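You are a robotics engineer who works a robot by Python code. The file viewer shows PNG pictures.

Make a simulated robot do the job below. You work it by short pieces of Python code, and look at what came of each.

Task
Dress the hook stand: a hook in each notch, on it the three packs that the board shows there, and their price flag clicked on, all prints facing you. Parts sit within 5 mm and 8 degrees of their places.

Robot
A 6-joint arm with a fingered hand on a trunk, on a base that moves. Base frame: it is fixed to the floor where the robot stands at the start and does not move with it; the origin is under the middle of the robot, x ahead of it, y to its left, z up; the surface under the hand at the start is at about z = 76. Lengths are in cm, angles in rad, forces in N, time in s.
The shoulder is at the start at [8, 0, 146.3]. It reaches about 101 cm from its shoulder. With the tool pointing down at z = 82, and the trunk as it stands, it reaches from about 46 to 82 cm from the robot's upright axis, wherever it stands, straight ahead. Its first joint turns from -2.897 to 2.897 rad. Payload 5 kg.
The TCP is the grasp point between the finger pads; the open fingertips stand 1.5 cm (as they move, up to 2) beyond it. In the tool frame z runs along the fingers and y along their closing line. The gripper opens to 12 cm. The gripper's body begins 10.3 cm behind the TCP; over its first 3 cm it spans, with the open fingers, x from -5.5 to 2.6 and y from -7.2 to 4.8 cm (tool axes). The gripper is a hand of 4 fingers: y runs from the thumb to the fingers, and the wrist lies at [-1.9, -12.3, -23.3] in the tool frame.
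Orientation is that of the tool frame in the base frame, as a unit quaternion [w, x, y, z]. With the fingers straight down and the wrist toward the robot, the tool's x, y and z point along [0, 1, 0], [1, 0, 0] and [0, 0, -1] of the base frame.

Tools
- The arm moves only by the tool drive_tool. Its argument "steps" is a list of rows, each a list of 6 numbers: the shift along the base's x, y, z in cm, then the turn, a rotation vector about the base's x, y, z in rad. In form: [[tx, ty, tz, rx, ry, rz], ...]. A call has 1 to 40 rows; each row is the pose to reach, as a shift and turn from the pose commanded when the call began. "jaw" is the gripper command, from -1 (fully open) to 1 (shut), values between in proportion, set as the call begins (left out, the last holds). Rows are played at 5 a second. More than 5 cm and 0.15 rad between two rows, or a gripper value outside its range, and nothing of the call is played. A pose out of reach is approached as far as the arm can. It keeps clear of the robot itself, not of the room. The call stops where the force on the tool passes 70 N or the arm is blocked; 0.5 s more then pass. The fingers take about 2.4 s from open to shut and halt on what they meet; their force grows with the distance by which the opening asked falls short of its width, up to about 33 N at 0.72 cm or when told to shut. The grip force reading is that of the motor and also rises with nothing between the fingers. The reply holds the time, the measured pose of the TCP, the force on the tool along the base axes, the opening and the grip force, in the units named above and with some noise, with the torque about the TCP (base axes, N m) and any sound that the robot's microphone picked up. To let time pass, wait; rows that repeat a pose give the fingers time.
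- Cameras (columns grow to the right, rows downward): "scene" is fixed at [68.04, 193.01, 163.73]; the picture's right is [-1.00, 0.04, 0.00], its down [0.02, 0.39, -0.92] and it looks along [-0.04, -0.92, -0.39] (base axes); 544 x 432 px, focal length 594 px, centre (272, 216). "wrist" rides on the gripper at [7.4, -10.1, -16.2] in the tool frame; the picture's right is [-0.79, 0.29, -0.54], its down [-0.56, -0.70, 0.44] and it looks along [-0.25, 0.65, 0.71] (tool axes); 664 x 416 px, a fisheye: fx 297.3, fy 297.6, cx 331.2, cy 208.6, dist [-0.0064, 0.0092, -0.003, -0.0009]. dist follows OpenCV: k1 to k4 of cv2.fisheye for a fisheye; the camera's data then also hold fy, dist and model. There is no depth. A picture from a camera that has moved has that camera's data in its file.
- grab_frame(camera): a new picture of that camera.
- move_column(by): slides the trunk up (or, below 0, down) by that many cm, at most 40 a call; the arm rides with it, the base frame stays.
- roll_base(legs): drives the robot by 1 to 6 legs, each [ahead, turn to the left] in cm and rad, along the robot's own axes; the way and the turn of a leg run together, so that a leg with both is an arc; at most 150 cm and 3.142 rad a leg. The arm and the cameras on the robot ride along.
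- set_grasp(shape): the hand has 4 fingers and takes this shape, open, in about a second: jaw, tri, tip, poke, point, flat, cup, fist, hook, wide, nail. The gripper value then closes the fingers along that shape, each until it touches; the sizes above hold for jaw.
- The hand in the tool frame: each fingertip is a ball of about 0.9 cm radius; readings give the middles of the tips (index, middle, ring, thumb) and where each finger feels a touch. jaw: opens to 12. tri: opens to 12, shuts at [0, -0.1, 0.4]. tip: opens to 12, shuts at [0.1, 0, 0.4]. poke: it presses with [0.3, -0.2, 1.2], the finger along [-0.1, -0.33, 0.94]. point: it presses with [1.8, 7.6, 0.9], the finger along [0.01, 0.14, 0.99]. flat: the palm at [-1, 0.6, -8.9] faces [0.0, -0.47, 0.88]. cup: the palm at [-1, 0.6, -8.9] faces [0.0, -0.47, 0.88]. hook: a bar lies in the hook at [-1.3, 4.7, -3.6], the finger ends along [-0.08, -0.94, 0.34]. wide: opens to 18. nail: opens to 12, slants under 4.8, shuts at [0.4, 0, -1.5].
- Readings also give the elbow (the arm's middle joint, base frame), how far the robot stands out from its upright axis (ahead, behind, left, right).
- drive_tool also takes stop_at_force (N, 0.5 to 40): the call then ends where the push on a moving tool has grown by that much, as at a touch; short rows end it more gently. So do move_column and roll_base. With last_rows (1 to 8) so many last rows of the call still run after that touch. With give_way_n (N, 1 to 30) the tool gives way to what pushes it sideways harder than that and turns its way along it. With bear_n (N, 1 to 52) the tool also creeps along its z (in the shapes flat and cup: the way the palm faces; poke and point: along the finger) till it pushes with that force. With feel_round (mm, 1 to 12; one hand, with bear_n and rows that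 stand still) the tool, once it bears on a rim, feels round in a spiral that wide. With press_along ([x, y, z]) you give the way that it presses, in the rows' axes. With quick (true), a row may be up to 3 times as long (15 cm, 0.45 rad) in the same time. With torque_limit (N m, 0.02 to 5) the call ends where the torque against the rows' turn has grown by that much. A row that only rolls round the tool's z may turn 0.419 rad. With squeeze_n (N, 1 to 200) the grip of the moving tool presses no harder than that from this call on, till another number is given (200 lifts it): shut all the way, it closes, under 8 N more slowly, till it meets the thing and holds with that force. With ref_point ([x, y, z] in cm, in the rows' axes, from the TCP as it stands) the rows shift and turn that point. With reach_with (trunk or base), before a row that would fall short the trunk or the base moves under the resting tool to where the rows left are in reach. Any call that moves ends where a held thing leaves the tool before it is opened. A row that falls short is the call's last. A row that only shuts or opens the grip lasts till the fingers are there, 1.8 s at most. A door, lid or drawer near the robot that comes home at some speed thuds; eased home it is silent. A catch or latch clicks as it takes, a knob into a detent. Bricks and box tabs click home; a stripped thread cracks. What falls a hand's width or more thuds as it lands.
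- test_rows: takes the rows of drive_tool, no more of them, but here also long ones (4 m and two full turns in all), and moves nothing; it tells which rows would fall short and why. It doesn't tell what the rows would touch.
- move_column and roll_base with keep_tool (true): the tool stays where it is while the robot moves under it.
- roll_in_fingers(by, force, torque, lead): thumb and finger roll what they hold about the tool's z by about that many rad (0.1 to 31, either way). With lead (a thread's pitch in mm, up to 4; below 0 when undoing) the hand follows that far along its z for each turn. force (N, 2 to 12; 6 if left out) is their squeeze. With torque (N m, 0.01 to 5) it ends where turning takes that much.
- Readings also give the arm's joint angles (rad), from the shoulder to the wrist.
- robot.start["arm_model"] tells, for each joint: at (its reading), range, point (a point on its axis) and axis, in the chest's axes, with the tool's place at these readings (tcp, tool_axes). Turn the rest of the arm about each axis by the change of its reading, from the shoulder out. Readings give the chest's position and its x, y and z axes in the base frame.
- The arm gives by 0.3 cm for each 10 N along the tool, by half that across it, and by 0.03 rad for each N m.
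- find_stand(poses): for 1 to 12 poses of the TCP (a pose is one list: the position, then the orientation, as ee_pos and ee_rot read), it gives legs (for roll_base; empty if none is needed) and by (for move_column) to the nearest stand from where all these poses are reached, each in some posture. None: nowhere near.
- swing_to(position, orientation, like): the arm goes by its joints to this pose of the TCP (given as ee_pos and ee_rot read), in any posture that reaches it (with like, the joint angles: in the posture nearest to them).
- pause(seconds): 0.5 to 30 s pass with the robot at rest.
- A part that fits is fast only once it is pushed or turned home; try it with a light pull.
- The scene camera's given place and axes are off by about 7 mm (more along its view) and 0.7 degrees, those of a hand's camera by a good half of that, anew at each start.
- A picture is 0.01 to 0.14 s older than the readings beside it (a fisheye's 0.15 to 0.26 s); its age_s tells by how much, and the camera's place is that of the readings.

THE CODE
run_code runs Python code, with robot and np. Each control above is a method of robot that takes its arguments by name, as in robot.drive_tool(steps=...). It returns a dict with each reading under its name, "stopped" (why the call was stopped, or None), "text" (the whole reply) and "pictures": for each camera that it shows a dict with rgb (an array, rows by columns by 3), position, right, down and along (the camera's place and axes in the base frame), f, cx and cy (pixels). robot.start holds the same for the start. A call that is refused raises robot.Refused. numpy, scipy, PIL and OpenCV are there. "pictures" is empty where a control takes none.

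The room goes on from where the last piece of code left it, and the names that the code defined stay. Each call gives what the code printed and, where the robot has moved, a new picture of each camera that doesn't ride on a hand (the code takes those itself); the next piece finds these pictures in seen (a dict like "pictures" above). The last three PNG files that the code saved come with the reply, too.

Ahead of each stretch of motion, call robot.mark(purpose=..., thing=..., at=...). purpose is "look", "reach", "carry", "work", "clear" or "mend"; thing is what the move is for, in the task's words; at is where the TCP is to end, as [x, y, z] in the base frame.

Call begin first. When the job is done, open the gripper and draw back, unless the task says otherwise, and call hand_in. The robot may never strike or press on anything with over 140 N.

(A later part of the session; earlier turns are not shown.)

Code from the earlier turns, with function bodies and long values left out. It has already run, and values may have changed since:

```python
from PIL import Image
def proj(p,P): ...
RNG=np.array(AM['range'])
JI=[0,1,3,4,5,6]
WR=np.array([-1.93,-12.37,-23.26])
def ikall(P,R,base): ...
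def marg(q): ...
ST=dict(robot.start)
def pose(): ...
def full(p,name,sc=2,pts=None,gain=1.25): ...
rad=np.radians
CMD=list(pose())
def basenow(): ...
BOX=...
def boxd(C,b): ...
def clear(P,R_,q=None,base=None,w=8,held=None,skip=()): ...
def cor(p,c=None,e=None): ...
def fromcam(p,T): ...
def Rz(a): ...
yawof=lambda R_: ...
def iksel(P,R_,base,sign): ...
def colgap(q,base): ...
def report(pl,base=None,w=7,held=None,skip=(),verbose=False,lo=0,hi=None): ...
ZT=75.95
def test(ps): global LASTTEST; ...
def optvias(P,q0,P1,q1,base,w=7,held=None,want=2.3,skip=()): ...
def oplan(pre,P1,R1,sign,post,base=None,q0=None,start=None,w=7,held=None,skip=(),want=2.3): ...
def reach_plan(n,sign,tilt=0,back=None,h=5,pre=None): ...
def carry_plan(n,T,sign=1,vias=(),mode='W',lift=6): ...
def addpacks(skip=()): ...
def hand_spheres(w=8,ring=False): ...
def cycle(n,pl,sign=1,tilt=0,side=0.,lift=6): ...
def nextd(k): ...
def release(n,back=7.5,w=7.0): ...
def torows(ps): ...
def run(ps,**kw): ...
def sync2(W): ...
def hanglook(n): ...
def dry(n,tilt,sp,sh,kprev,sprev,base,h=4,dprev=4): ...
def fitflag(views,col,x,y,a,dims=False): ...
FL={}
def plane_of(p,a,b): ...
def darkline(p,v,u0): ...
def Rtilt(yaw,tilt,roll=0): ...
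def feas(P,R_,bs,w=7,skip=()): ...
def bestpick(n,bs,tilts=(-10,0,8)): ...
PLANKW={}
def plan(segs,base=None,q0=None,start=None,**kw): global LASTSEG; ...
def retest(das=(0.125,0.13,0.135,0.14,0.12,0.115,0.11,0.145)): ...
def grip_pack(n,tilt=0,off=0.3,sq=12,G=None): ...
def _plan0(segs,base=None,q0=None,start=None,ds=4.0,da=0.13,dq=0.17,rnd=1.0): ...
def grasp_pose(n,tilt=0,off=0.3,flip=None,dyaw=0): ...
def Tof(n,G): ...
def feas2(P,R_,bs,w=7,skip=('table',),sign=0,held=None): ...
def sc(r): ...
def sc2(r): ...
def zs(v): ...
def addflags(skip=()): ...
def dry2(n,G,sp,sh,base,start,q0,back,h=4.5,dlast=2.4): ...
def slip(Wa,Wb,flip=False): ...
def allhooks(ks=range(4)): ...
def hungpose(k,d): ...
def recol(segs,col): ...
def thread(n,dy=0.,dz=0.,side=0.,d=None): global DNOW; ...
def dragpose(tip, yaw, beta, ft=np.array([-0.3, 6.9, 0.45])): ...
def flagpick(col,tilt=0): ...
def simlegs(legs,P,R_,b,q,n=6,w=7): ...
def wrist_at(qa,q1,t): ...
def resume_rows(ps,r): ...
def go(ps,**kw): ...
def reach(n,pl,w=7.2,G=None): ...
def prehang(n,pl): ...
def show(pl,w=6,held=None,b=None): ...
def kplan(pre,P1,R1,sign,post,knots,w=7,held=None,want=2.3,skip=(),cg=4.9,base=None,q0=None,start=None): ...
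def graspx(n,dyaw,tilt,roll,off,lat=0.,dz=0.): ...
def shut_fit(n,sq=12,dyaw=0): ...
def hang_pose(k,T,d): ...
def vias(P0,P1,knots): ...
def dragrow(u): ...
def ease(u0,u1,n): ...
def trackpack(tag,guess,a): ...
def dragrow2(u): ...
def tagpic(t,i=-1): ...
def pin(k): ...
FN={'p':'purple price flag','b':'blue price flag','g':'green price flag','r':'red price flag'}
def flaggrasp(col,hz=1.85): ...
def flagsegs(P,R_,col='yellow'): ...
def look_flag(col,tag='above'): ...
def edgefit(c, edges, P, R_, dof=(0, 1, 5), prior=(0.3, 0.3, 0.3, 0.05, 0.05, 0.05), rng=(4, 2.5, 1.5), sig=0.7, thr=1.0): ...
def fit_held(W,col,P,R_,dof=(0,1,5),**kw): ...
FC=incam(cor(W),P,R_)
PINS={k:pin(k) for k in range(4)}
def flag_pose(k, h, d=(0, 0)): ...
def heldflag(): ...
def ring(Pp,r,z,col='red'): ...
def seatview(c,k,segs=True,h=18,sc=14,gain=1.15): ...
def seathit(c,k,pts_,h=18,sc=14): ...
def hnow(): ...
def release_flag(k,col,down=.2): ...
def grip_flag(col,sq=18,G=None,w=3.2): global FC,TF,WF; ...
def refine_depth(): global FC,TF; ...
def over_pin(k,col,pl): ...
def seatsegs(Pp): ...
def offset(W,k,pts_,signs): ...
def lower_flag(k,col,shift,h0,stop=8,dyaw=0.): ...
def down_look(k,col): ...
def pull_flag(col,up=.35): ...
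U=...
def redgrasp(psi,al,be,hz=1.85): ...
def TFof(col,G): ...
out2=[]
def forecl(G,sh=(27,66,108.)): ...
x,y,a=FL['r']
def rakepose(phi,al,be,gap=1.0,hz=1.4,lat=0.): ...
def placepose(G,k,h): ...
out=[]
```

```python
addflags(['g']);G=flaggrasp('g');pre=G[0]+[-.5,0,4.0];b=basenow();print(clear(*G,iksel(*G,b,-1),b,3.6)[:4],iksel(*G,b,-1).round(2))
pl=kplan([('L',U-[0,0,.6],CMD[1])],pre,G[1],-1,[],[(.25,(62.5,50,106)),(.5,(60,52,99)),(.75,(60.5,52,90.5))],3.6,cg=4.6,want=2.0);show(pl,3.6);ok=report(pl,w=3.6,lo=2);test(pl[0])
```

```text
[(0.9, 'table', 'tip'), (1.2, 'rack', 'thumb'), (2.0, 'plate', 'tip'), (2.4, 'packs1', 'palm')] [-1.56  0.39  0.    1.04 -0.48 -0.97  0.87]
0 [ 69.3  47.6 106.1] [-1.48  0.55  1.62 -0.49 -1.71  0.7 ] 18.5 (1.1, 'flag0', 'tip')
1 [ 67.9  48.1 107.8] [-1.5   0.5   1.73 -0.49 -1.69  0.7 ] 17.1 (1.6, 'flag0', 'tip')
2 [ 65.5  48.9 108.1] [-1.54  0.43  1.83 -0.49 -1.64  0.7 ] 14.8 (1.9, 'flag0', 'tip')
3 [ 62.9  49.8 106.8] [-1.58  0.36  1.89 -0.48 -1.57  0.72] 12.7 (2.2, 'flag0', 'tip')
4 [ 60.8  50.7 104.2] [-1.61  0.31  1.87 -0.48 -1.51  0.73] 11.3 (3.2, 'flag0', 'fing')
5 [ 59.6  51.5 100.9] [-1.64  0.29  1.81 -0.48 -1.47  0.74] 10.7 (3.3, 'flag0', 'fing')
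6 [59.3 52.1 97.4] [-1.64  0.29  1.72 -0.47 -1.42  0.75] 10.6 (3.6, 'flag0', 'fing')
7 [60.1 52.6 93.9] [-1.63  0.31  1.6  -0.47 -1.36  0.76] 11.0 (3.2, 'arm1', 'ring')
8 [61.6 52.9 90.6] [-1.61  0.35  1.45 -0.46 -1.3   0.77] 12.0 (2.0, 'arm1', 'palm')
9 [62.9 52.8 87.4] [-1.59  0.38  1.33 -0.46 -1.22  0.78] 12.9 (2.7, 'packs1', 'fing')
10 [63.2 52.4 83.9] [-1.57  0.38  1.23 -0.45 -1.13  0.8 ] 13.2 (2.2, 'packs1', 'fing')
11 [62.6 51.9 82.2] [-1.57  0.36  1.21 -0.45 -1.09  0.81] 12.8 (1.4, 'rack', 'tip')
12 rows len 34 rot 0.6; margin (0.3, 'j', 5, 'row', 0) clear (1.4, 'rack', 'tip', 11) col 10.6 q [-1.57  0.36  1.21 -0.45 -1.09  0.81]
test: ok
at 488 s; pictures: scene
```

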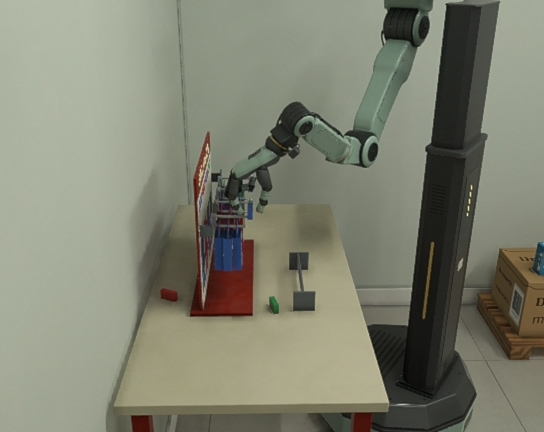

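```python
pre=G[0]+[-.1,0,4.0];PLANKW.update(ds=3.2,rnd=.7)
pl=kplan([('L',U+[0,0,.3],CMD[1])],pre,G[1],-1,[],[(.25,(62.5,50,107)),(.5,(59.5,52,99)),(.75,(60.5,52.5,90.5))],3.4,cg=4.6,want=2.0);PLANKW.clear();show(pl,3.4);ok=report(pl,w=3.4,lo=2);test(pl[0])
if ok and LASTTEST:
    robot.mark(purpose='reach',thing=FN['g'],at=G[0].tolist());go(pl[0]);W=look_flag('g');print(FL['g']);Image.open('a.png').save('b.png');full(W,'a.png')
```

```text
0 [ 69.3  47.6 105.9] [-1.48  0.55  1.62 -0.49 -1.7   0.7 ] 18.5 (1.0, 'flag0', 'tip')
1 [ 68.4  47.9 108. ] [-1.49  0.54  1.69 -0.49 -1.73  0.68] 18.1 (1.9, 'flag0', 'tip')
2 [ 65.8  48.8 108.2] [-1.53  0.46  1.8  -0.49 -1.68  0.69] 15.6 (1.9, 'flag0', 'tip')
3 [ 63.1  49.9 107.3] [-1.58  0.38  1.87 -0.48 -1.6   0.71] 13.1 (2.4, 'flag0', 'tip')
4 [ 61.3  50.9 105.2] [-1.61  0.33  1.88 -0.48 -1.53  0.72] 11.7 (3.1, 'flag0', 'fing')
5 [ 60.4  51.6 102.3] [-1.63  0.3   1.83 -0.48 -1.47  0.73] 11.0 (3.2, 'flag0', 'fing')
6 [60.1 52.  99.2] [-1.63  0.29  1.76 -0.47 -1.41  0.74] 10.7 (2.9, 'flag0', 'fing')
7 [60.5 52.3 96.1] [-1.63  0.29  1.67 -0.47 -1.35  0.75] 10.8 (2.8, 'flag0', 'fing')
8 [61.  52.5 93. ] [-1.62  0.3   1.58 -0.46 -1.29  0.76] 11.1 (2.4, 'arm1', 'ring')
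9 [61.6 52.5 89.9] [-1.6   0.31  1.48 -0.46 -1.23  0.78] 11.4 (2.4, 'arm1', 'palm')
10 [62.1 52.4 86.8] [-1.59  0.32  1.38 -0.45 -1.17  0.79] 11.9 (3.3, 'packs1', 'fing')
11 [62.7 52.1 83.8] [-1.57  0.35  1.26 -0.45 -1.11  0.8 ] 12.6 (2.2, 'rack', 'tip')
12 [63.  51.9 82.2] [-1.57  0.37  1.2  -0.45 -1.09  0.8 ] 13.1 (1.9, 'rack', 'tip')
13 rows len 35 rot 0.5; margin (0.28, 'j', 5, 'row', 1) clear (1.9, 'flag0', 'tip', 2) col 10.7 q [-1.57  0.37  1.2  -0.45 -1.09  0.8 ]
test: ok
ee_pos=[62.85, 51.98, 82.09] force=[-0.6, 0.2, 0.0] torque=[-0.02, 0.03, 0.02] grip_width=3.22 gripper_force=0.2  {"joints allow a turn about the tool's z of": [0.873, -1.745]}
  err [-0.19  0.05 -0.16] [ 0.    -0.003 -0.003]
fg above pos [62.82, 52.01, 82.12] F [-0.2, -0.9, -0.2] T [0.0, 0.0, 0.0] w 3.22
sync [-0.26  0.16 -0.19] [-0.    -0.    -0.002]
g [62.92 51.94 77.37] -164.8 [0.7  2.4  1.42]
(np.float64(62.916843844861305), np.float64(51.9357007096224), np.float64(-164.81878749001893))
at 492 s; pictures: scene, b.png, a.png
```

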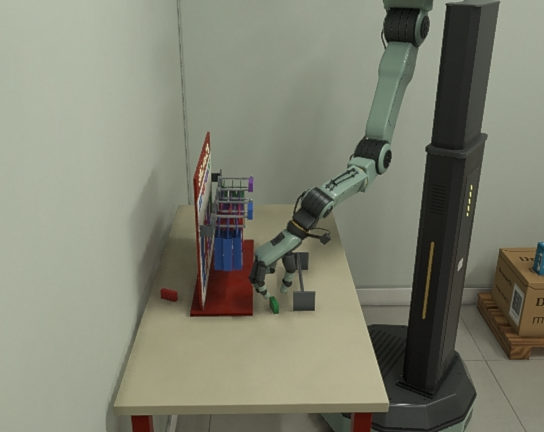

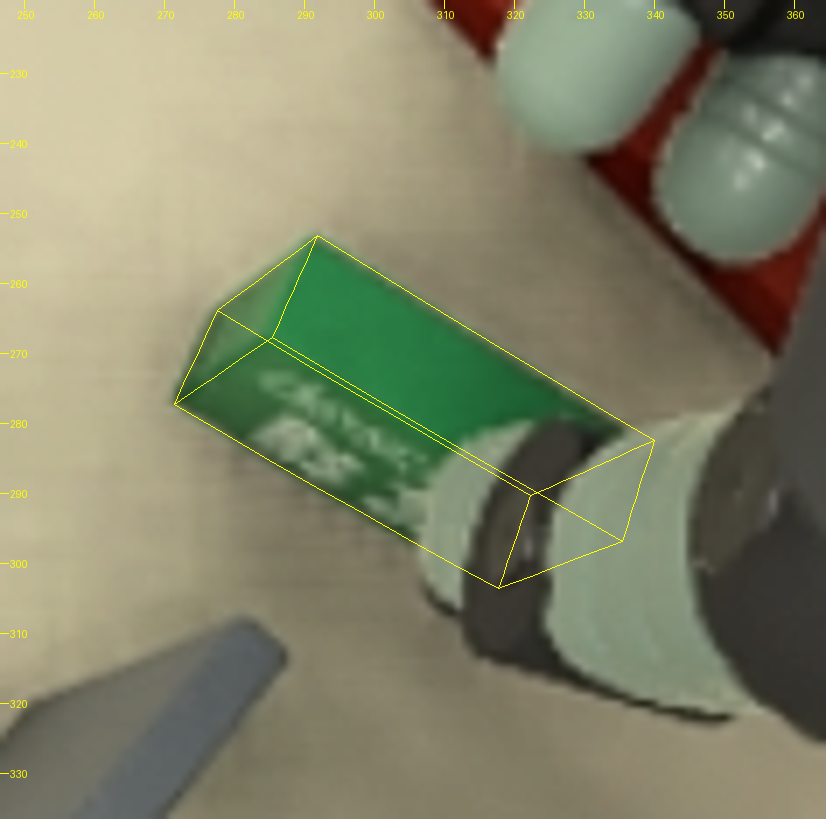

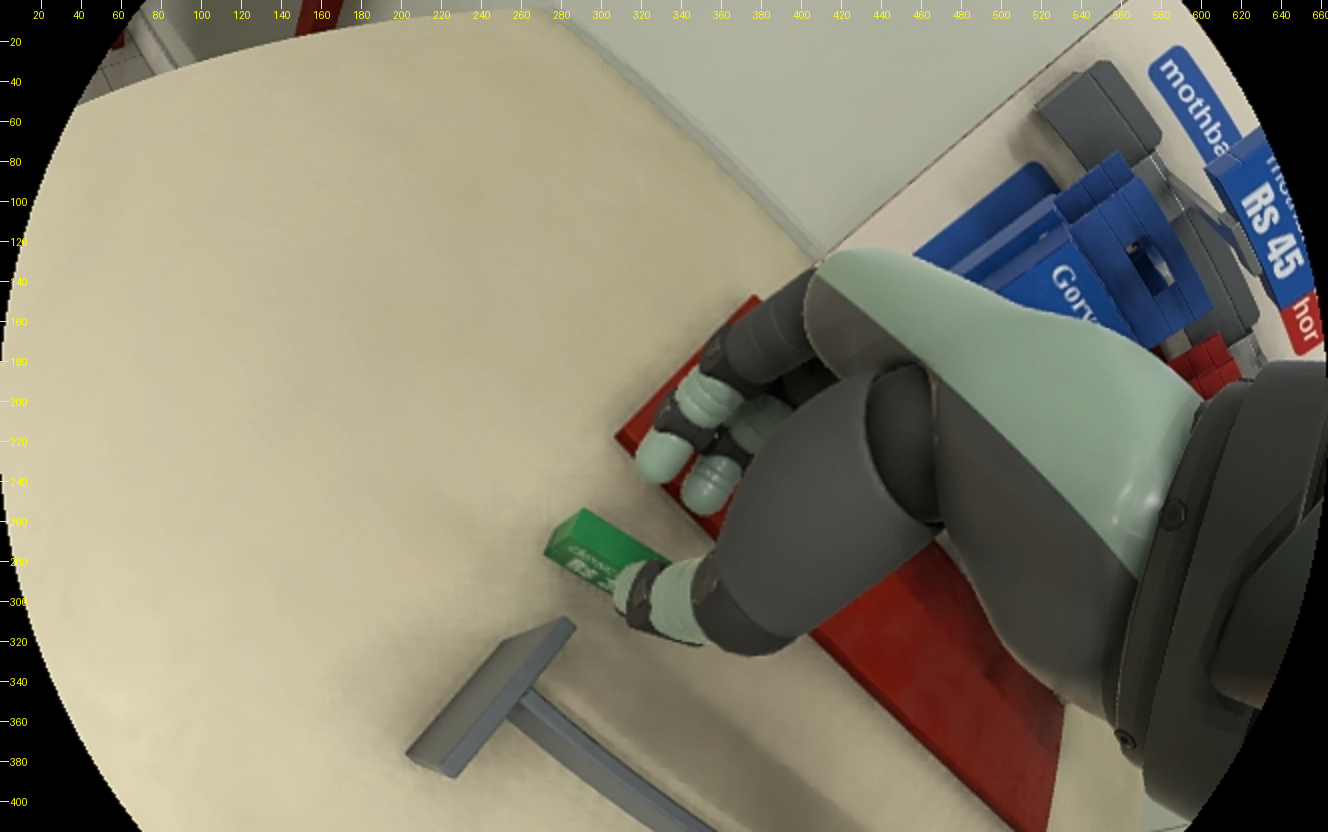

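```python
import inspect
print(FL, PINS)
print(pose())
```

```text
{'g': (np.float64(62.916843844861305), np.float64(51.9357007096224), np.float64(-164.81878749001893)), 'r': (92.42, 45.55, -114.6)} {0: array([ 69.165,  47.447, 102.15 ]), 1: array([ 69.045,  37.388, 102.15 ]), 2: array([ 68.995,  27.348, 102.15 ]), 3: array([ 68.926,  17.368, 102.15 ])}
(array([62.82, 52.01, 82.12]), array([[-0.251,  0.968,  0.   ],
       [ 0.968,  0.251,  0.   ],
       [ 0.   ,  0.   , -1.   ]]))
at 492 s; pictures: none, as the robot has not moved
```

```python
print({k:(np.round(v[0],1).tolist(),np.round(v[1],1).tolist()) for k,v in BOX.items()})
print(ST['joint angles'])
G=flaggrasp('g');print(G[0])
robot.mark(purpose='reach',thing=FN['g'],at=G[0].tolist())
ok=grip_flag('g');print(ok)
if ok: refine_depth()
```

```text
{'table': ([38, -26, 71], [99.5, 91.0, 76.0]), 'board': ([81.7, 10.1, 75.6], [83.1, 53.9, 115.0]), 'rail': ([78.3, 11.0, 99.0], [82.5, 53.5, 103.3]), 'wall': ([99.6, -100.0, 0.0], [120, 200, 250]), 'rack': ([51.4, 28.3, 75.6], [57.7, 53.0, 81.7]), 'plate': ([68.6, 9.3, 75.3], [86.5, 55.6, 76.2]), 'arm1': ([68.2, 46.3, 101.8], [78.7, 48.3, 103.1]), 'prong1': ([70.1, 46.9, 99.0], [78.7, 47.7, 99.5]), 'arm2': ([68.1, 36.3, 101.8], [78.6, 38.3, 103.1]), 'prong2': ([70.0, 36.9, 99.0], [78.6, 37.7, 99.5]), 'arm3': ([68.0, 26.3, 101.8], [78.5, 28.3, 103.1]), 'prong3': ([69.9, 26.9, 99.0], [78.5, 27.7, 99.5]), 'arm4': ([68.0, 16.3, 101.8], [78.5, 18.3, 103.1]), 'prong4': ([69.9, 16.9, 99.0], [78.5, 17.7, 99.5]), 'packs4': ([70.8, 14.3, 87.4], [79.5, 20.3, 97.1]), 'tabs4': ([71.9, 14.3, 97.0], [78.0, 20.3, 100.7]), 'packs1': ([71.1, 44.3, 87.4], [79.5, 50.3, 97.1]), 'tabs1': ([72.2, 44.3, 97.0], [78.0, 50.3, 100.7]), 'packs2': ([70.9, 34.3, 87.4], [79.5, 40.3, 97.1]), 'tabs2':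 ([72.0, 34.3, 97.0], [78.0, 40.3, 100.7]), 'packs3': ([71.0, 24.3, 87.4], [79.5, 30.3, 97.1]), 'tabs3': ([72.1, 24.3, 97.0], [78.0, 30.3, 100.7]), 'flag2': ([68.3, 24.9, 102.2], [69.7, 29.7, 105.0]), 'flag0': ([68.5, 45.0, 102.2], [69.9, 49.8, 105.0]), 'fr': ([90.0, 44.0, 76.0], [94.8, 47.1, 78.6])}
[-1.571, 0.368, 0.0, 1.194, -0.454, -1.084, 0.815]
[62.994 51.957 78.25 ]
ee_pos=[63.03, 52.01, 78.52] force=[-0.6, 0.2, -0.3] torque=[0.02, 0.01, 0.0] grip_width=3.22 gripper_force=0.2  {"joints allow a turn about the tool's z of": [0.698, -1.571]}
  err [0.04 0.05 0.27] [-0.002  0.001 -0.001]
ee_pos=[63.03, 52.0, 78.51] force=[-0.1, -0.2, -0.3] torque=[0.02, 0.01, 0.02] grip_width=1.01 gripper_force=18.4  {'mean force': [0.0, -0.01, -0.08], 'touch': [[1.13, 0.52, 0.51], [-1.09, 0.53, 0.32], None, [0.03, -0.87, 0.31]], "joints allow a turn about the tool's z of": [0.698, -1.571]}
  err [0.04 0.04 0.26] [-0.002  0.001 -0.001]
fg shut pos [63.03, 52.0, 78.52] F [-0.5, 0.2, 0.2] T [-0.05, 0.03, 0.0] w 1.0
sync [ 0.22 -0.05  0.24] [-0.002  0.    -0.003]
[[1.1, 0.48, 0.47], [-1.15, 0.48, 0.43], None, [0.01, -0.94, 0.29]]
  edgefit n 98 / 102 rms 0.35 dx [ 0.187 -0.017 -0.014]
  flag [63.1  51.92 77.37] in tool [ 0.05 -0.1   1.12] [-0.   0.1  0.6]
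True
in tool [ 0.04 -0.09  1.13]
at 496 s; pictures: scene, a.png
```

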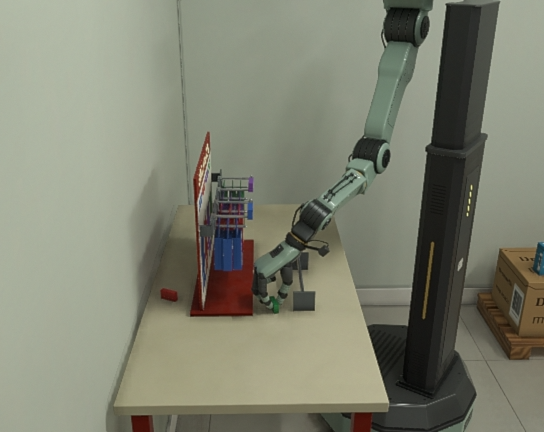

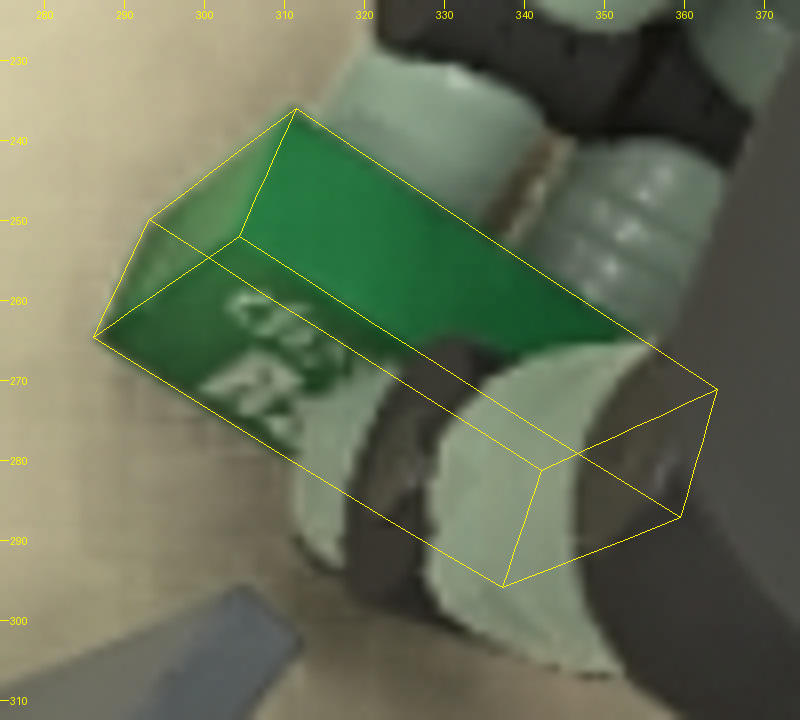

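```python
P0,R0=CMD[0].copy(),CMD[1].copy()
F1=flag_pose(3,2.9);print(F1[0],F1[1].round(2))
b=basenow()
for s in(-1,1):
    q=iksel(F1[0],F1[1],b,s);print(s,None if q is None else (q[JI].round(2),colgap(q,b)))
lift=P0+[-1.0,0,6.5]
pl=kplan([('L',lift,R0)],F1[0]+[-3.5,0,1.5],F1[1],-1,[('L',*F1)],[(0.33,[59.5,44,96]),(0.66,[60,30,107])],1.4,heldflag(),cg=4.6) if False else None
```

```text
[ 69.015  17.331 107.603] [[-0.  1. -0.]
 [ 1.  0. -0.]
 [-0. -0. -1.]]
-1 (array([-0.91,  0.22,  2.23, -0.18, -1.82,  0.19]), 17.697129524805554)
1 (array([-0.91,  0.22,  2.23,  2.96,  1.82, -2.95]), 17.700681769052785)
at 496 s; pictures: none, as the robot has not moved
```

```python
lift=P0+[-1.0,0,5.5]
pl=kplan([('L',lift,R0)],F1[0]+[-3.5,1.,1.5],F1[1],-1,[('L',*F1)],[(0.33,[59.5,45,95]),(0.66,[60,31,106.5])],1.4,heldflag(),cg=4.6)
show(pl,1.4,heldflag());report(pl,None,1.4,heldflag(),lo=2,hi=-2);test(pl[0])
```

```text
0 [62.9 51.9 80.3] [-1.57  0.37  1.13 -0.46 -1.03  0.83] 13.2 (1.6, 'table', 'held')
1 [62.2 51.7 83.6] [-1.57  0.34  1.28 -0.44 -1.13  0.78] 12.4 (2.5, 'rack', 'tip')
2 [61.3 50.7 86.7] [-1.58  0.29  1.44 -0.42 -1.21  0.73] 11.5 (3.5, 'rack', 'held')
3 [60.4 49.  89.7] [-1.57  0.24  1.59 -0.4  -1.28  0.68] 10.8 (3.2, 'arm1', 'palm')
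4 [59.9 46.9 92.6] [-1.55  0.19  1.74 -0.38 -1.34  0.63] 10.6 (3.6, 'flag0', 'palm')
5 [59.6 44.5 95.6] [-1.52  0.15  1.87 -0.37 -1.41  0.59] 10.6 (3.8, 'flag0', 'fing')
6 [59.6 41.9 98.3] [-1.49  0.12  1.99 -0.35 -1.46  0.54] 10.7 (3.5, 'arm2', 'ring')
7 [ 59.7  39.2 100.9] [-1.45  0.09  2.1  -0.34 -1.51  0.51] 10.9 (4.0, 'arm2', 'fing')
8 [ 59.8  36.3 103.3] [-1.4   0.07  2.2  -0.32 -1.56  0.47] 11.1 (4.9, 'arm2', 'fing')
9 [ 60.   33.1 105.3] [-1.35  0.05  2.29 -0.31 -1.61  0.43] 11.3 (5.4, 'flag2', 'fing')
10 [ 60.4  29.8 106.8] [-1.28  0.05  2.36 -0.29 -1.67  0.39] 11.7 (5.1, 'flag2', 'fing')
11 [ 61.3  26.3 107.8] [-1.19  0.06  2.39 -0.27 -1.74  0.33] 12.4 (4.8, 'flag2', 'tip')
12 [ 62.8  23.  108.5] [-1.1   0.1   2.39 -0.25 -1.81  0.28] 13.6 (4.2, 'flag2', 'tip')
13 [ 64.8  20.1 108.7] [-1.02  0.15  2.35 -0.23 -1.86  0.24] 15.3 (4.0, 'arm4', 'held')
14 [ 67.4  17.8 108.3] [-0.94  0.2   2.28 -0.2  -1.86  0.2 ] 17.1 (2.6, 'arm4', 'held')
15 [ 69.   17.3 107.6] [-0.91  0.22  2.23 -0.18 -1.82  0.19] 17.7 (1.8, 'arm4', 'held')
16 rows len 53 rot 0.5; margin (0.15, 'j', 5, 'row', 14) clear (3.2, 'arm1', 'palm', 3) col 10.6 q [-0.91  0.22  2.23 -0.18 -1.82  0.19]
test: ok
at 496 s; pictures: scene
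```

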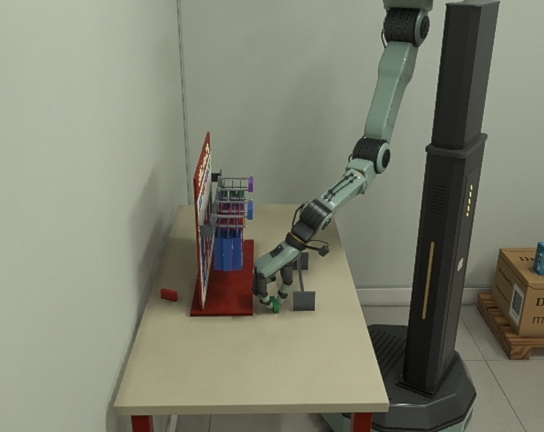

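```python
W=over_pin(3,'g',pl)
```

```text
ee_pos=[68.8, 17.47, 107.51] force=[-0.9, 0.3, 0.7] torque=[-0.01, 0.01, -0.03] grip_width=0.95 gripper_force=17.8  {'touch': [[1.07, 0.63, 0.41], [-1.16, 0.51, 0.43], None, [0.04, -0.92, 0.29]], "joints allow a turn about the tool's z of": [0.698, -1.222]}
  err [-0.21  0.14 -0.09] [ 0.004 -0.002  0.003]
fg over pos [68.81, 17.45, 107.49] F [0.1, -0.2, -0.3] T [-0.02, -0.01, 0.02] w 0.95
sync2 [-0.17  0.03 -0.13]
  edgefit n 86 / 102 rms 0.33 dx [ 0.021  0.037 -0.009]
  flag [ 68.73  17.37 106.26] in tool [ 0.08 -0.07  1.13] [-0.   0.1  1.2]
as gripped [ 68.71  17.34 106.26] pin [ 68.93  17.37 102.15] cam-ee [-0.02 -0.15 -0.1 ]
at 501 s; pictures: scene, a.png
```

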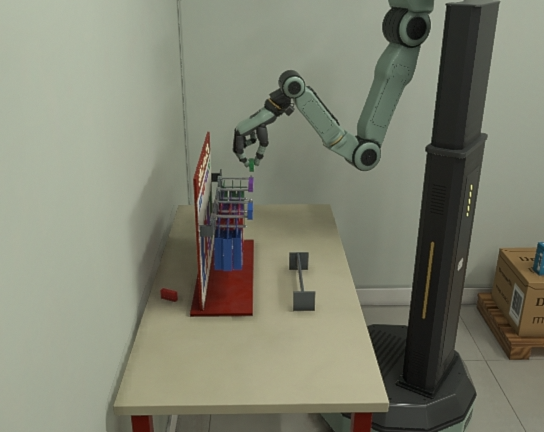

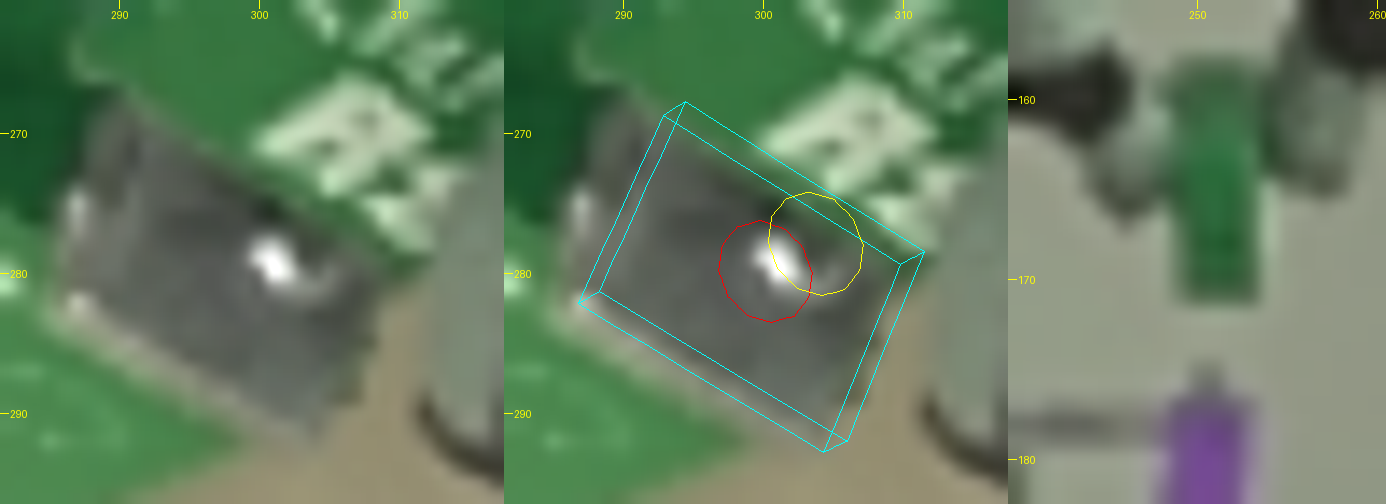

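```python
c=cor(W);uv=proj(c,np.array([PINS[3]]))[0].astype(int);print(uv)
im=c['rgb'][uv[1]-18:uv[1]+18,uv[0]-18:uv[0]+18].astype(float)
im2=np.clip((im-35)/(130-35)*255,0,255).astype(np.uint8)
import cv2
Image.fromarray(cv2.resize(im2,None,fx=28,fy=28,interpolation=cv2.INTER_CUBIC)).save('b.png')
```

```text
[300 279]
at 501 s; pictures: b.png
```

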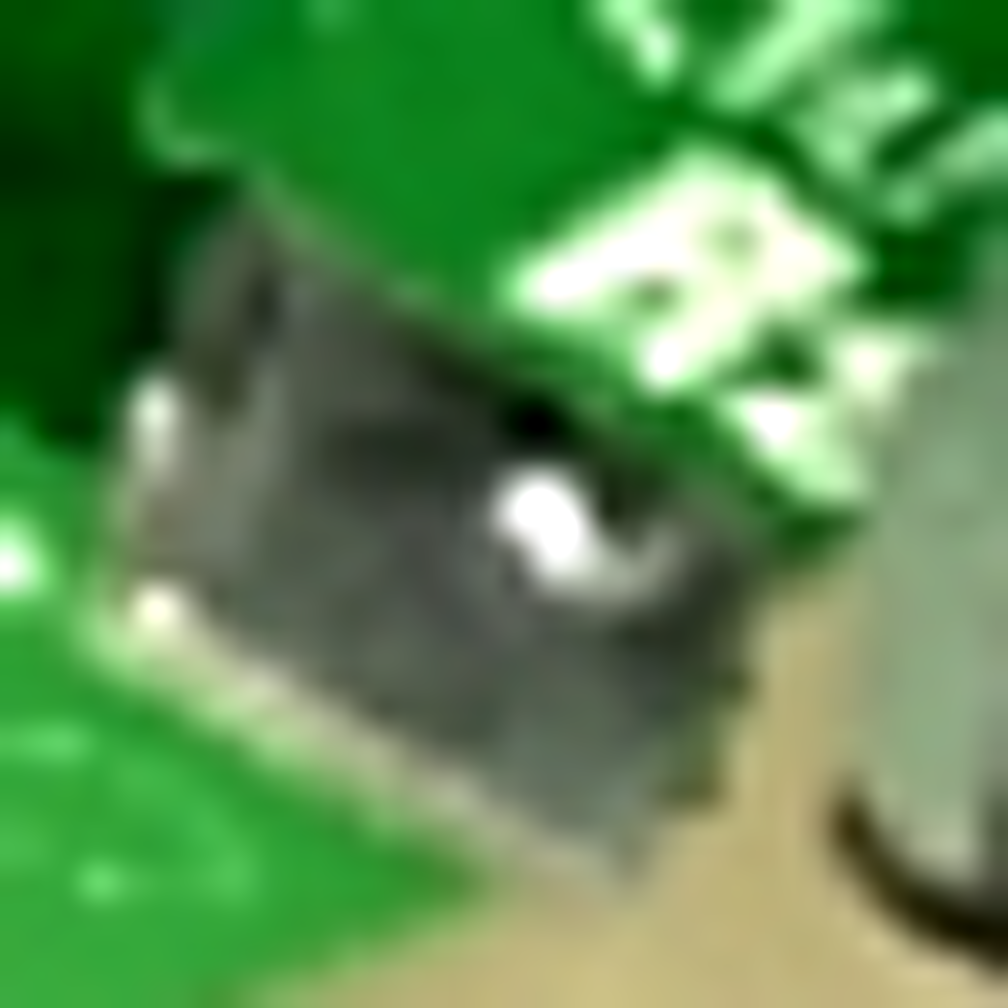

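```python
o,h0=offset(W,3,[(322,427),(85,292)],[(-1,-1,0),(-1,1,0)])
Pf,Rf=fromcam(c,FC);print(yawof(Rf))
o=np.array([np.clip(o[0],.13,.24),o[1]])
r=lower_flag(3,'g',o,h0)
Wd=down_look(3,'g')
```

```text
[[0.25, 0.17], [0.2, 0.07]]
shift [0.23 0.12] h0 2.74 pin [ 68.93  17.46 102.1 ]
179.75068109950644
ee_pos=[69.27, 17.45, 105.46] force=[0.9, 0.1, 2.6] torque=[0.03, -0.03, 0.01] grip_width=0.94 gripper_force=18.1 STOP:stopped in row 10: the force on the tool changed by as much as was asked; the commanded pose now lies on the row's line, as far along as the tool got {'touch': [[1.17, 0.6, 0.44], [-1.18, 0.48, 0.38], None, [-0.02, -0.8, 0.3]], "joints allow a turn about the tool's z of": [0.698, -1.396], 'stopped in row 10': "the force on the tool changed by as much as was asked; the commanded pose now lies on the row's line, as far along as the tool got"}
  off target [ 0.197 -0.039  0.975] [ 0.001 -0.001  0.   ]
stopped stopped in row 10: the force on the tool changed by as much as was asked; the commanded pose now lies on the row's line, as far along as the tool got heard None h 0.76
fg down pos [69.27, 17.45, 105.46] F [-0.3, 0.3, 2.3] T [-0.04, 0.0, -0.01] w 0.94
[0.06, 0.17, 2.7] h 0.76
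  edgefit n 84 / 102 rms 0.31 dx [ 0.072  0.021 -0.006]
  flag [ 69.12  17.52 104.18] in tool [ 0.06 -0.02  1.13] [-0.   0.1  1. ]
  yaw 179.5
at 504 s; pictures: scene, a.png
```

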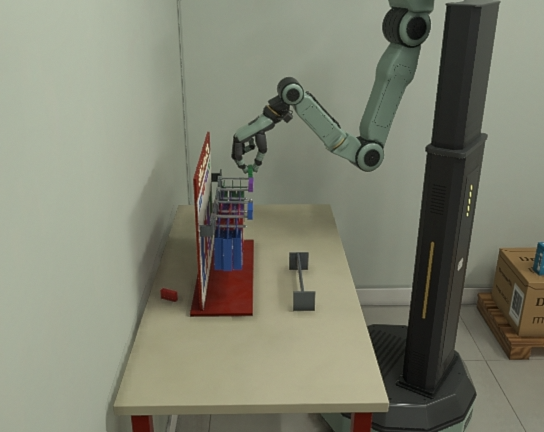

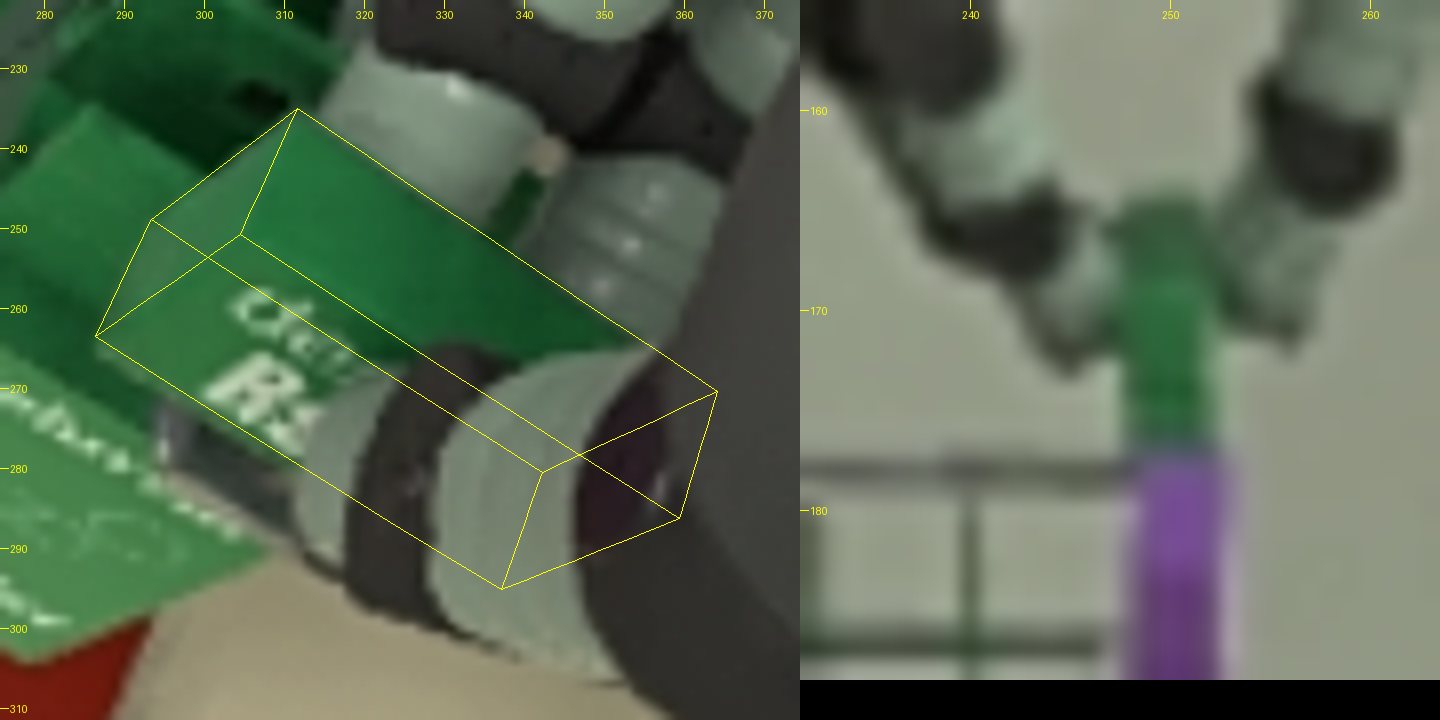

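```python
print(CMD[0],pose()[0])
P0,R0=CMD[0].copy(),CMD[1].copy();s=np.array([-.2,-.04,0])
robot.mark(purpose='work',thing=FN['g'],at=(P0+s-[0,0,.7]).tolist())
ps=[(P0+s*.7+[0,0,.08],R0),(P0+s+[0,0,.05],R0)]+[(P0+s-[0,0,d],R0) for d in(.12,.3,.5,.7,.85,1.0)]
r=run(ps,stop_at_force=7);print(r['stopped'],r.get('heard'),hnow())
Wd=down_look(3,'g')
```

```text
[ 69.27  17.45 105.46] [ 69.27  17.45 105.46]
ee_pos=[68.96, 17.46, 104.64] force=[-0.9, -0.6, 3.6] torque=[-0.02, -0.04, -0.02] grip_width=0.95 gripper_force=18.0  {'touch': [[1.06, 0.58, 0.46], [-1.19, 0.47, 0.6], None, [-0.05, -1.01, 0.32]], "joints allow a turn about the tool's z of": [0.873, -1.396], 'heard': 'snap'}
  err [-0.11  0.05  0.18] [-0.001 -0.001  0.001]
None snap -0.06314849087929986
fg down pos [68.96, 17.46, 104.64] F [0.9, -0.5, 3.6] T [-0.01, -0.06, -0.03] w 0.95
[-0.22, 0.04, 3.66] h -0.06
  edgefit n 81 / 102 rms 0.35 dx [ 0.036  0.032 -0.007]
  flag [ 69.02  17.52 103.37] in tool [ 0.07 -0.05  1.13] [-0.   0.1  1. ]
  yaw 179.5
at 506 s; pictures: scene, a.png
```

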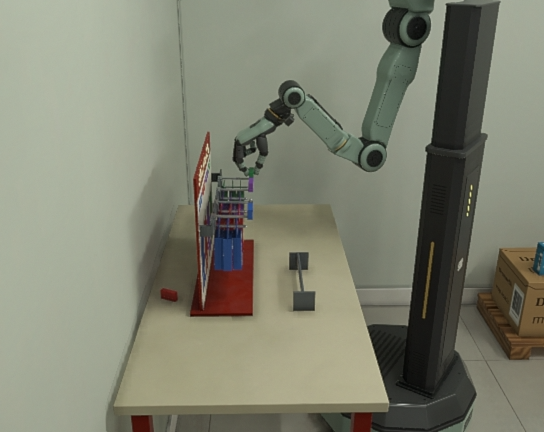

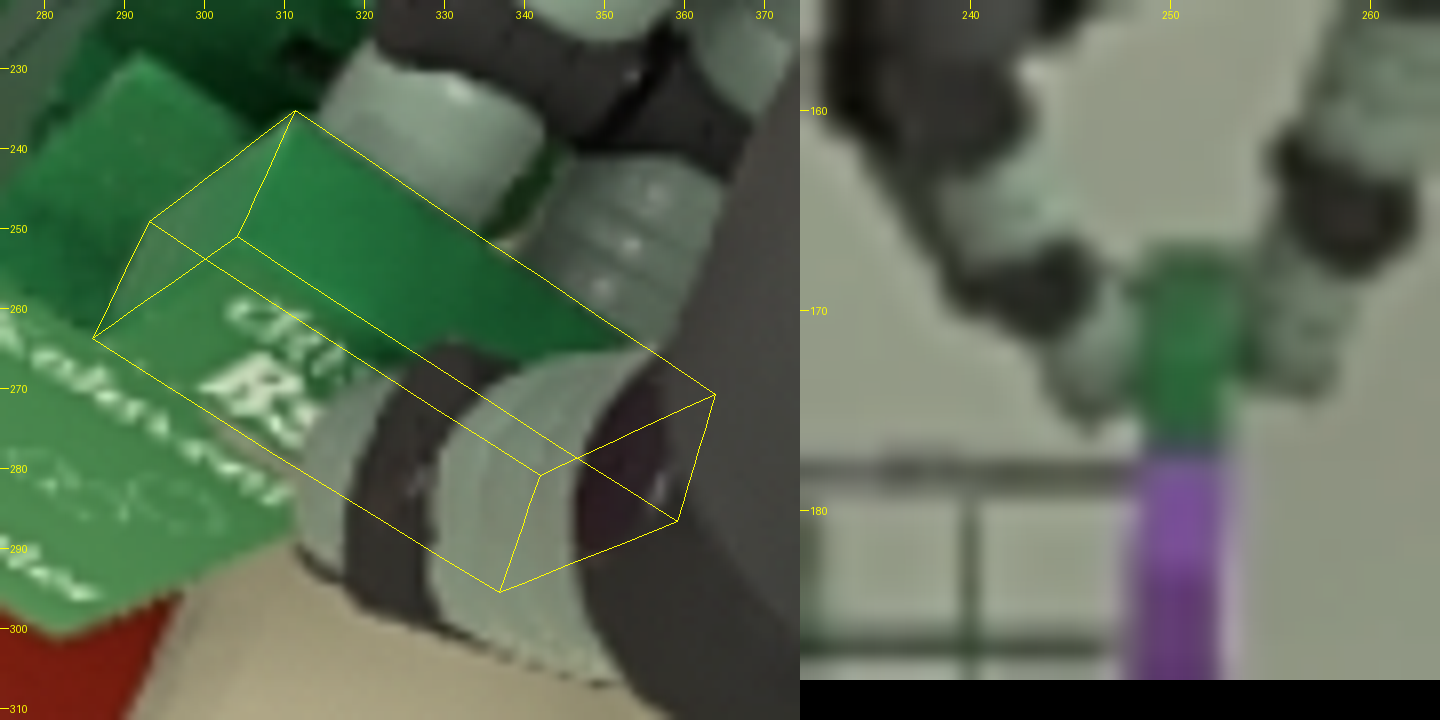

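```python
fz=pull_flag('g',.4)
if fz<-.7:
    U=release_flag(3,'g');print(U)
```

```text
ee_pos=[68.9, 17.37, 104.57] force=[0.4, -1.2, 1.0] torque=[0.0, -0.09, -0.01] grip_width=0.94 gripper_force=18.2  {'mean force': [0.29, -0.23, 1.47], 'touch': [[1.11, 0.63, 0.43], [-1.21, 0.48, 0.51], None, [0.0, -0.91, 0.26]], "joints allow a turn about the tool's z of": [0.698, -1.396]}
  err [-0.16 -0.04 -0.29] [-0.003 -0.     0.001]
pull [0.29, -0.23, 1.47] None h -0.13
at 507 s; pictures: scene
```

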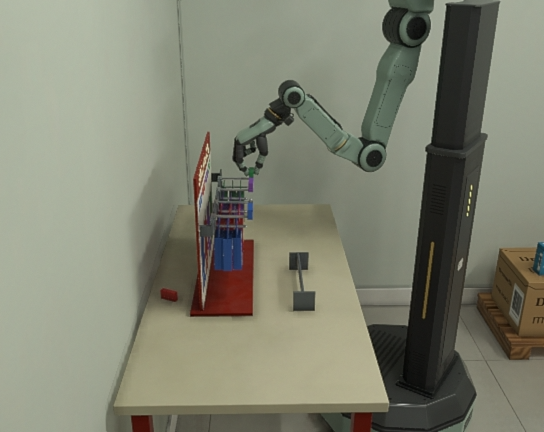

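```python
fz=pull_flag('g',.3)
if fz<-.7:
    U=release_flag(3,'g');print(U)
```

```text
ee_pos=[68.99, 17.45, 104.9] force=[1.4, 0.6, -1.9] torque=[-0.01, -0.06, -0.02] grip_width=0.87 gripper_force=18.1  {'mean force': [1.26, -0.4, -1.18], 'touch': [[1.1, 0.64, 0.53], [-1.21, 0.44, 0.5], None, [-0.02, -0.87, 0.22]], "joints allow a turn about the tool's z of": [0.698, -1.396]}
  err [-0.08  0.05 -0.26] [-0.003  0.006 -0.001]
pull [1.26, -0.4, -1.18] None h 0.20
ee_pos=[68.95, 17.39, 104.72] force=[1.4, 0.5, -1.4] torque=[0.05, 0.01, -0.01] grip_width=1.14 gripper_force=0.0  {'touch': [[1.14, 0.56, 0.51], [-1.16, 0.49, 0.46], None, [0.01, -0.75, 0.28]], "joints allow a turn about the tool's z of": [0.698, -1.396]}
  err [-0.12 -0.01 -0.24] [-0.003  0.006 -0.001]
ee_pos=[68.96, 17.41, 104.7] force=[-0.4, -0.2, 0.4] torque=[-0.01, 0.0, 0.0] grip_width=3.25 gripper_force=0.0  {'mean force': [0.22, 0.07, -0.11], "joints allow a turn about the tool's z of": [0.698, -1.396]}
  err [-0.11  0.01 -0.26] [-0.003  0.006 -0.001]
[ 69.072  17.404 108.76 ]
at 509 s; pictures: scene
```

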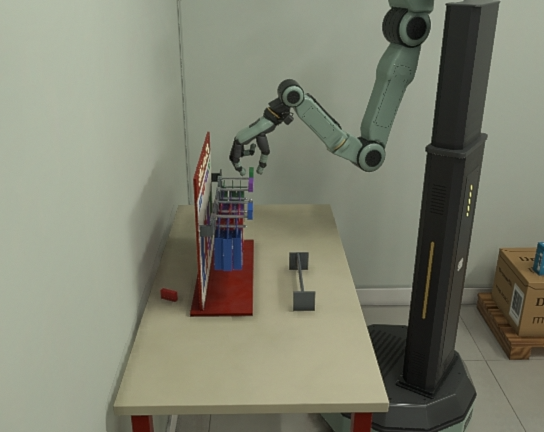

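```python
print(RNG,WR)
x,y,a=FL['r']
def hcl(G,w):
    c=clear(G[0],G[1],None,None,w,None,('fr','table'));return c[:2]
res=[]
for psi in range(10,56,5):
    for al in (0,10,15,20,25,30,40):
        best=None
        for be in range(-20,21,2):
            G=redgrasp(psi,al,be);c=hcl(G,4.5)
            if best is None or c[0][0]>best[0][0][0]: best=(c,be)
        print(psi,al,best)
```

```text
[[-2.862  2.862]
 [-1.152  2.164]
 [ 0.     0.   ]
 [ 0.035  2.566]
 [-2.862  2.862]
 [-2.007  2.007]
 [-3.002  3.002]] [ -1.93 -12.37 -23.26]
10 0 ([(-3.6, 'wall', 'cam'), (2.0, 'board', 'palm')], -20)
10 10 ([(-0.4, 'board', 'wrist'), (-0.4, 'wall', 'cam')], -20)
10 15 ([(-0.0, 'wall', 'cam'), (0.2, 'board', 'palm')], -6)
10 20 ([(0.1, 'board', 'palm'), (0.3, 'wall', 'cam')], 10)
10 25 ([(-0.2, 'board', 'palm'), (1.2, 'wall', 'cam')], 20)
10 30 ([(-1.1, 'board', 'palm'), (2.9, 'plate', 'ring')], 20)
10 40 ([(-2.6, 'board', 'palm'), (0.6, 'packs1', 'palm')], -6)
15 0 ([(-3.3, 'wall', 'cam'), (2.4, 'board', 'palm')], -20)
15 10 ([(-0.5, 'board', 'wrist'), (-0.4, 'wall', 'cam')], -16)
15 15 ([(0.3, 'board', 'cuff'), (0.4, 'wall', 'cam')], -2)
15 20 ([(0.1, 'board', 'palm'), (1.1, 'wall', 'cam')], 18)
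15 25 ([(-0.8, 'board', 'palm'), (2.7, 'wall', 'cam')], 20)
15 30 ([(-1.7, 'board', 'palm'), (2.6, 'packs1', 'palm')], 20)
15 40 ([(-2.6, 'board', 'palm'), (-1.5, 'packs1', 'cuff')], -14)
20 0 ([(-3.0, 'wall', 'cam'), (2.9, 'board', 'palm')], -20)
20 10 ([(-0.3, 'board', 'wrist'), (-0.2, 'wall', 'cam')], -6)
20 15 ([(0.5, 'board', 'palm'), (0.9, 'wall', 'cam')], 16)
20 20 ([(-0.5, 'board', 'palm'), (2.5, 'wall', 'cam')], 16)
20 25 ([(-1.4, 'board', 'palm'), (2.6, 'packs1', 'palm')], 20)
20 30 ([(-2.3, 'board', 'palm'), (1.9, 'packs1', 'palm')], 20)
20 40 ([(-2.4, 'board', 'palm'), (-0.5, 'packs1', 'palm')], -2)
25 0 ([(-2.6, 'wall', 'cam'), (3.1, 'board', 'wrist')], -2)
25 10 ([(0.6, 'wall', 'cam'), (0.7, 'board', 'cuff')], 6)
25 15 ([(-0.0, 'board', 'palm'), (2.2, 'wall', 'cam')], 12)
25 20 ([(-1.0, 'board', 'palm'), (2.6, 'packs1', 'palm')], 12)
25 25 ([(-2.0, 'board', 'palm'), (1.6, 'packs1', 'palm')], 10)
25 30 ([(-2.7, 'board', 'palm'), (0.9, 'packs1', 'palm')], 14)
25 40 ([(-2.7, 'board', 'palm'), (1.1, 'packs1', 'palm')], 16)
30 0 ([(-1.1, 'wall', 'cam'), (2.7, 'board', 'palm')], 20)
30 10 ([(0.6, 'board', 'palm'), (1.9, 'wall', 'cam')], 14)
30 15 ([(-0.5, 'board', 'palm'), (3.1, 'packs1', 'palm')], 14)
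30 20 ([(-1.5, 'board', 'palm'), (2.2, 'packs1', 'palm')], 14)
30 25 ([(-2.5, 'board', 'palm'), (1.3, 'packs1', 'palm')], 10)
30 30 ([(-2.4, 'board', 'palm'), (0.4, 'packs1', 'palm')], 10)
30 40 ([(-2.5, 'board', 'palm'), (0.2, 'packs1', 'palm')], 16)
35 0 ([(0.4, 'wall', 'cam'), (2.1, 'board', 'palm')], 20)
35 10 ([(0.1, 'board', 'palm'), (3.5, 'wall', 'cam')], 18)
35 15 ([(-1.0, 'board', 'palm'), (2.7, 'packs1', 'palm')], 16)
35 20 ([(-2.1, 'board', 'palm'), (1.8, 'packs1', 'palm')], 14)
35 25 ([(-2.7, 'board', 'palm'), (0.8, 'packs1', 'palm')], 14)
35 30 ([(-2.4, 'board', 'palm'), (0.0, 'packs1', 'palm')], 18)
35 40 ([(-2.1, 'board', 'palm'), (0.0, 'packs1', 'palm')], 20)
40 0 ([(1.7, 'board', 'palm'), (1.8, 'wall', 'cam')], 18)
40 10 ([(-0.7, 'board', 'cuff'), (3.2, 'packs1', 'palm')], 18)
40 15 ([(-1.7, 'board', 'palm'), (2.3, 'packs1', 'palm')], 18)
40 20 ([(-2.7, 'board', 'palm'), (1.1, 'packs1', 'palm')], 16)
40 25 ([(-2.6, 'board', 'palm'), (-0.0, 'packs1', 'palm')], 16)
40 30 ([(-2.3, 'board', 'palm'), (-1.3, 'packs1', 'cuff')], 10)
40 40 ([(-2.2, 'board', 'palm'), (-0.9, 'packs1', 'cuff')], 18)
45 0 ([(1.0, 'board', 'cuff'), (3.5, 'wall', 'cam')], 20)
45 10 ([(-1.4, 'board', 'palm'), (2.8, 'packs1', 'palm')], 20)
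45 15 ([(-2.3, 'board', 'cuff'), (1.5, 'packs1', 'palm')], 18)
45 20 ([(-2.5, 'board', 'palm'), (0.4, 'packs1', 'palm')], 18)
45 25 ([(-2.3, 'board', 'palm'), (-0.7, 'packs1', 'palm')], 20)
45 30 ([(-2.4, 'board', 'palm'), (-1.5, 'packs1', 'palm')], 18)
45 40 ([(-2.4, 'board', 'palm'), (-2.3, 'packs1', 'cuff')], 18)
50 0 ([(0.5, 'wall', 'cam'), (0.6, 'board', 'wrist')], -16)
50 10 ([(-2.1, 'board', 'cuff'), (1.9, 'packs1', 'palm')], 20)
50 15 ([(-2.6, 'board', 'palm'), (0.8, 'packs1', 'palm')], 20)
50 20 ([(-2.4, 'board', 'palm'), (-1.3, 'packs1', 'cuff')], 14)
50 25 ([(-2.4, 'board', 'palm'), (-2.1, 'packs1', 'cuff')], 14)
50 30 ([(-2.5, 'packs1', 'cuff'), (-2.4, 'board', 'palm')], 16)
50 40 ([(-3.2, 'packs1', 'cuff'), (-2.7, 'board', 'palm')], 20)
55 0 ([(0.7, 'board', 'wrist'), (0.9, 'wall', 'cam')], -18)
55 10 ([(-2.5, 'board', 'wrist'), (-1.9, 'rail', 'wrist')], -20)
55 15 ([(-2.4, 'board', 'palm'), (-0.6, 'packs1', 'cuff')], 18)
55 20 ([(-2.6, 'board', 'palm'), (-1.2, 'packs1', 'cuff')], 20)
55 25 ([(-2.4, 'board', 'palm'), (-2.2, 'packs1', 'cuff')], 20)
55 30 ([(-3.1, 'packs1', 'cuff'), (-2.8, 'board', 'palm')], 20)
55 40 ([(-3.1, 'tabs2', 'wrist'), (-2.9, 'packs2', 'wrist')], -20)
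at 509 s; pictures: none, as the robot has not moved
```

```python
for be in (0,10,20,25,30,35,40,45):
    out=[]
    for psi in range(10,52,2):
        for al in range(-10,21,2):
            G=redgrasp(psi,al,be);c=hcl(G,4.5);out.append((c[0][0],psi,al,c))
    out.sort(key=lambda t:-t[0]);o_=out[0];G=redgrasp(o_[1],o_[2],be)
    print(be,out[0],'table',[t for t in clear(G[0],G[1],None,None,4.5) if t[1]=='table'],'wrist',(G[0]+G[1]@WR).round(1))
    print('    ',[ (t[0],t[1],t[2]) for t in out if t[1]<=30][:3])
```

```text
0 (0.7, 46, -4, [(0.7, 'board', 'wrist'), (0.7, 'wall', 'cam')]) table [(0.8, 'table', 'tip')] wrist [ 87.7  56.9 101.6]
     [(0.4, 14, 16), (0.4, 24, 10), (0.3, 18, 14)]
10 (1.7, 50, -8, [(1.7, 'board', 'cuff'), (1.8, 'wall', 'cam')]) table [(0.5, 'table', 'tip')] wrist [86.7 60.8 99. ]
     [(0.8, 26, 10), (0.7, 24, 12), (0.7, 28, 8)]
20 (2.2, 50, -10, [(2.2, 'wall', 'cam'), (2.6, 'board', 'palm')]) table [(0.0, 'table', 'tip')] wrist [86.  64.3 95.8]
     [(0.9, 26, 10), (0.9, 30, 8), (0.8, 28, 8)]
25 (2.4, 50, -10, [(2.4, 'board', 'palm'), (2.6, 'wall', 'cam')]) table [(-0.3, 'table', 'tip')] wrist [85.3 65.6 94. ]
     [(0.9, 26, 10), (0.9, 28, 8), (0.9, 30, 6)]
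30 (2.2, 48, -10, [(2.2, 'board', 'palm'), (2.2, 'wall', 'cam')]) table [(-0.5, 'table', 'tip')] wrist [85.5 67.1 92.1]
     [(1.0, 28, 8), (1.0, 30, 6), (0.9, 26, 10)]
35 (1.9, 48, -10, [(1.9, 'board', 'palm'), (2.5, 'wall', 'cam')]) table [(-0.7, 'table', 'tip')] wrist [85.1 68.1 90.1]
     [(1.0, 28, 8), (1.0, 30, 6), (0.9, 26, 10)]
40 (1.9, 46, -10, [(1.9, 'wall', 'cam'), (2.0, 'board', 'palm')]) table [(-1.0, 'table', 'tip')] wrist [85.5 69.3 88. ]
     [(1.1, 30, 6), (1.0, 26, 10), (1.0, 28, 8)]
45 (2.0, 46, -10, [(2.0, 'board', 'palm'), (2.1, 'wall', 'cam')]) table [(-1.2, 'table', 'tip')] wrist [85.2 70.  85.8]
     [(1.2, 30, 6), (1.1, 28, 8), (1.0, 26, 10)]
at 509 s; pictures: none, as the robot has not moved
```

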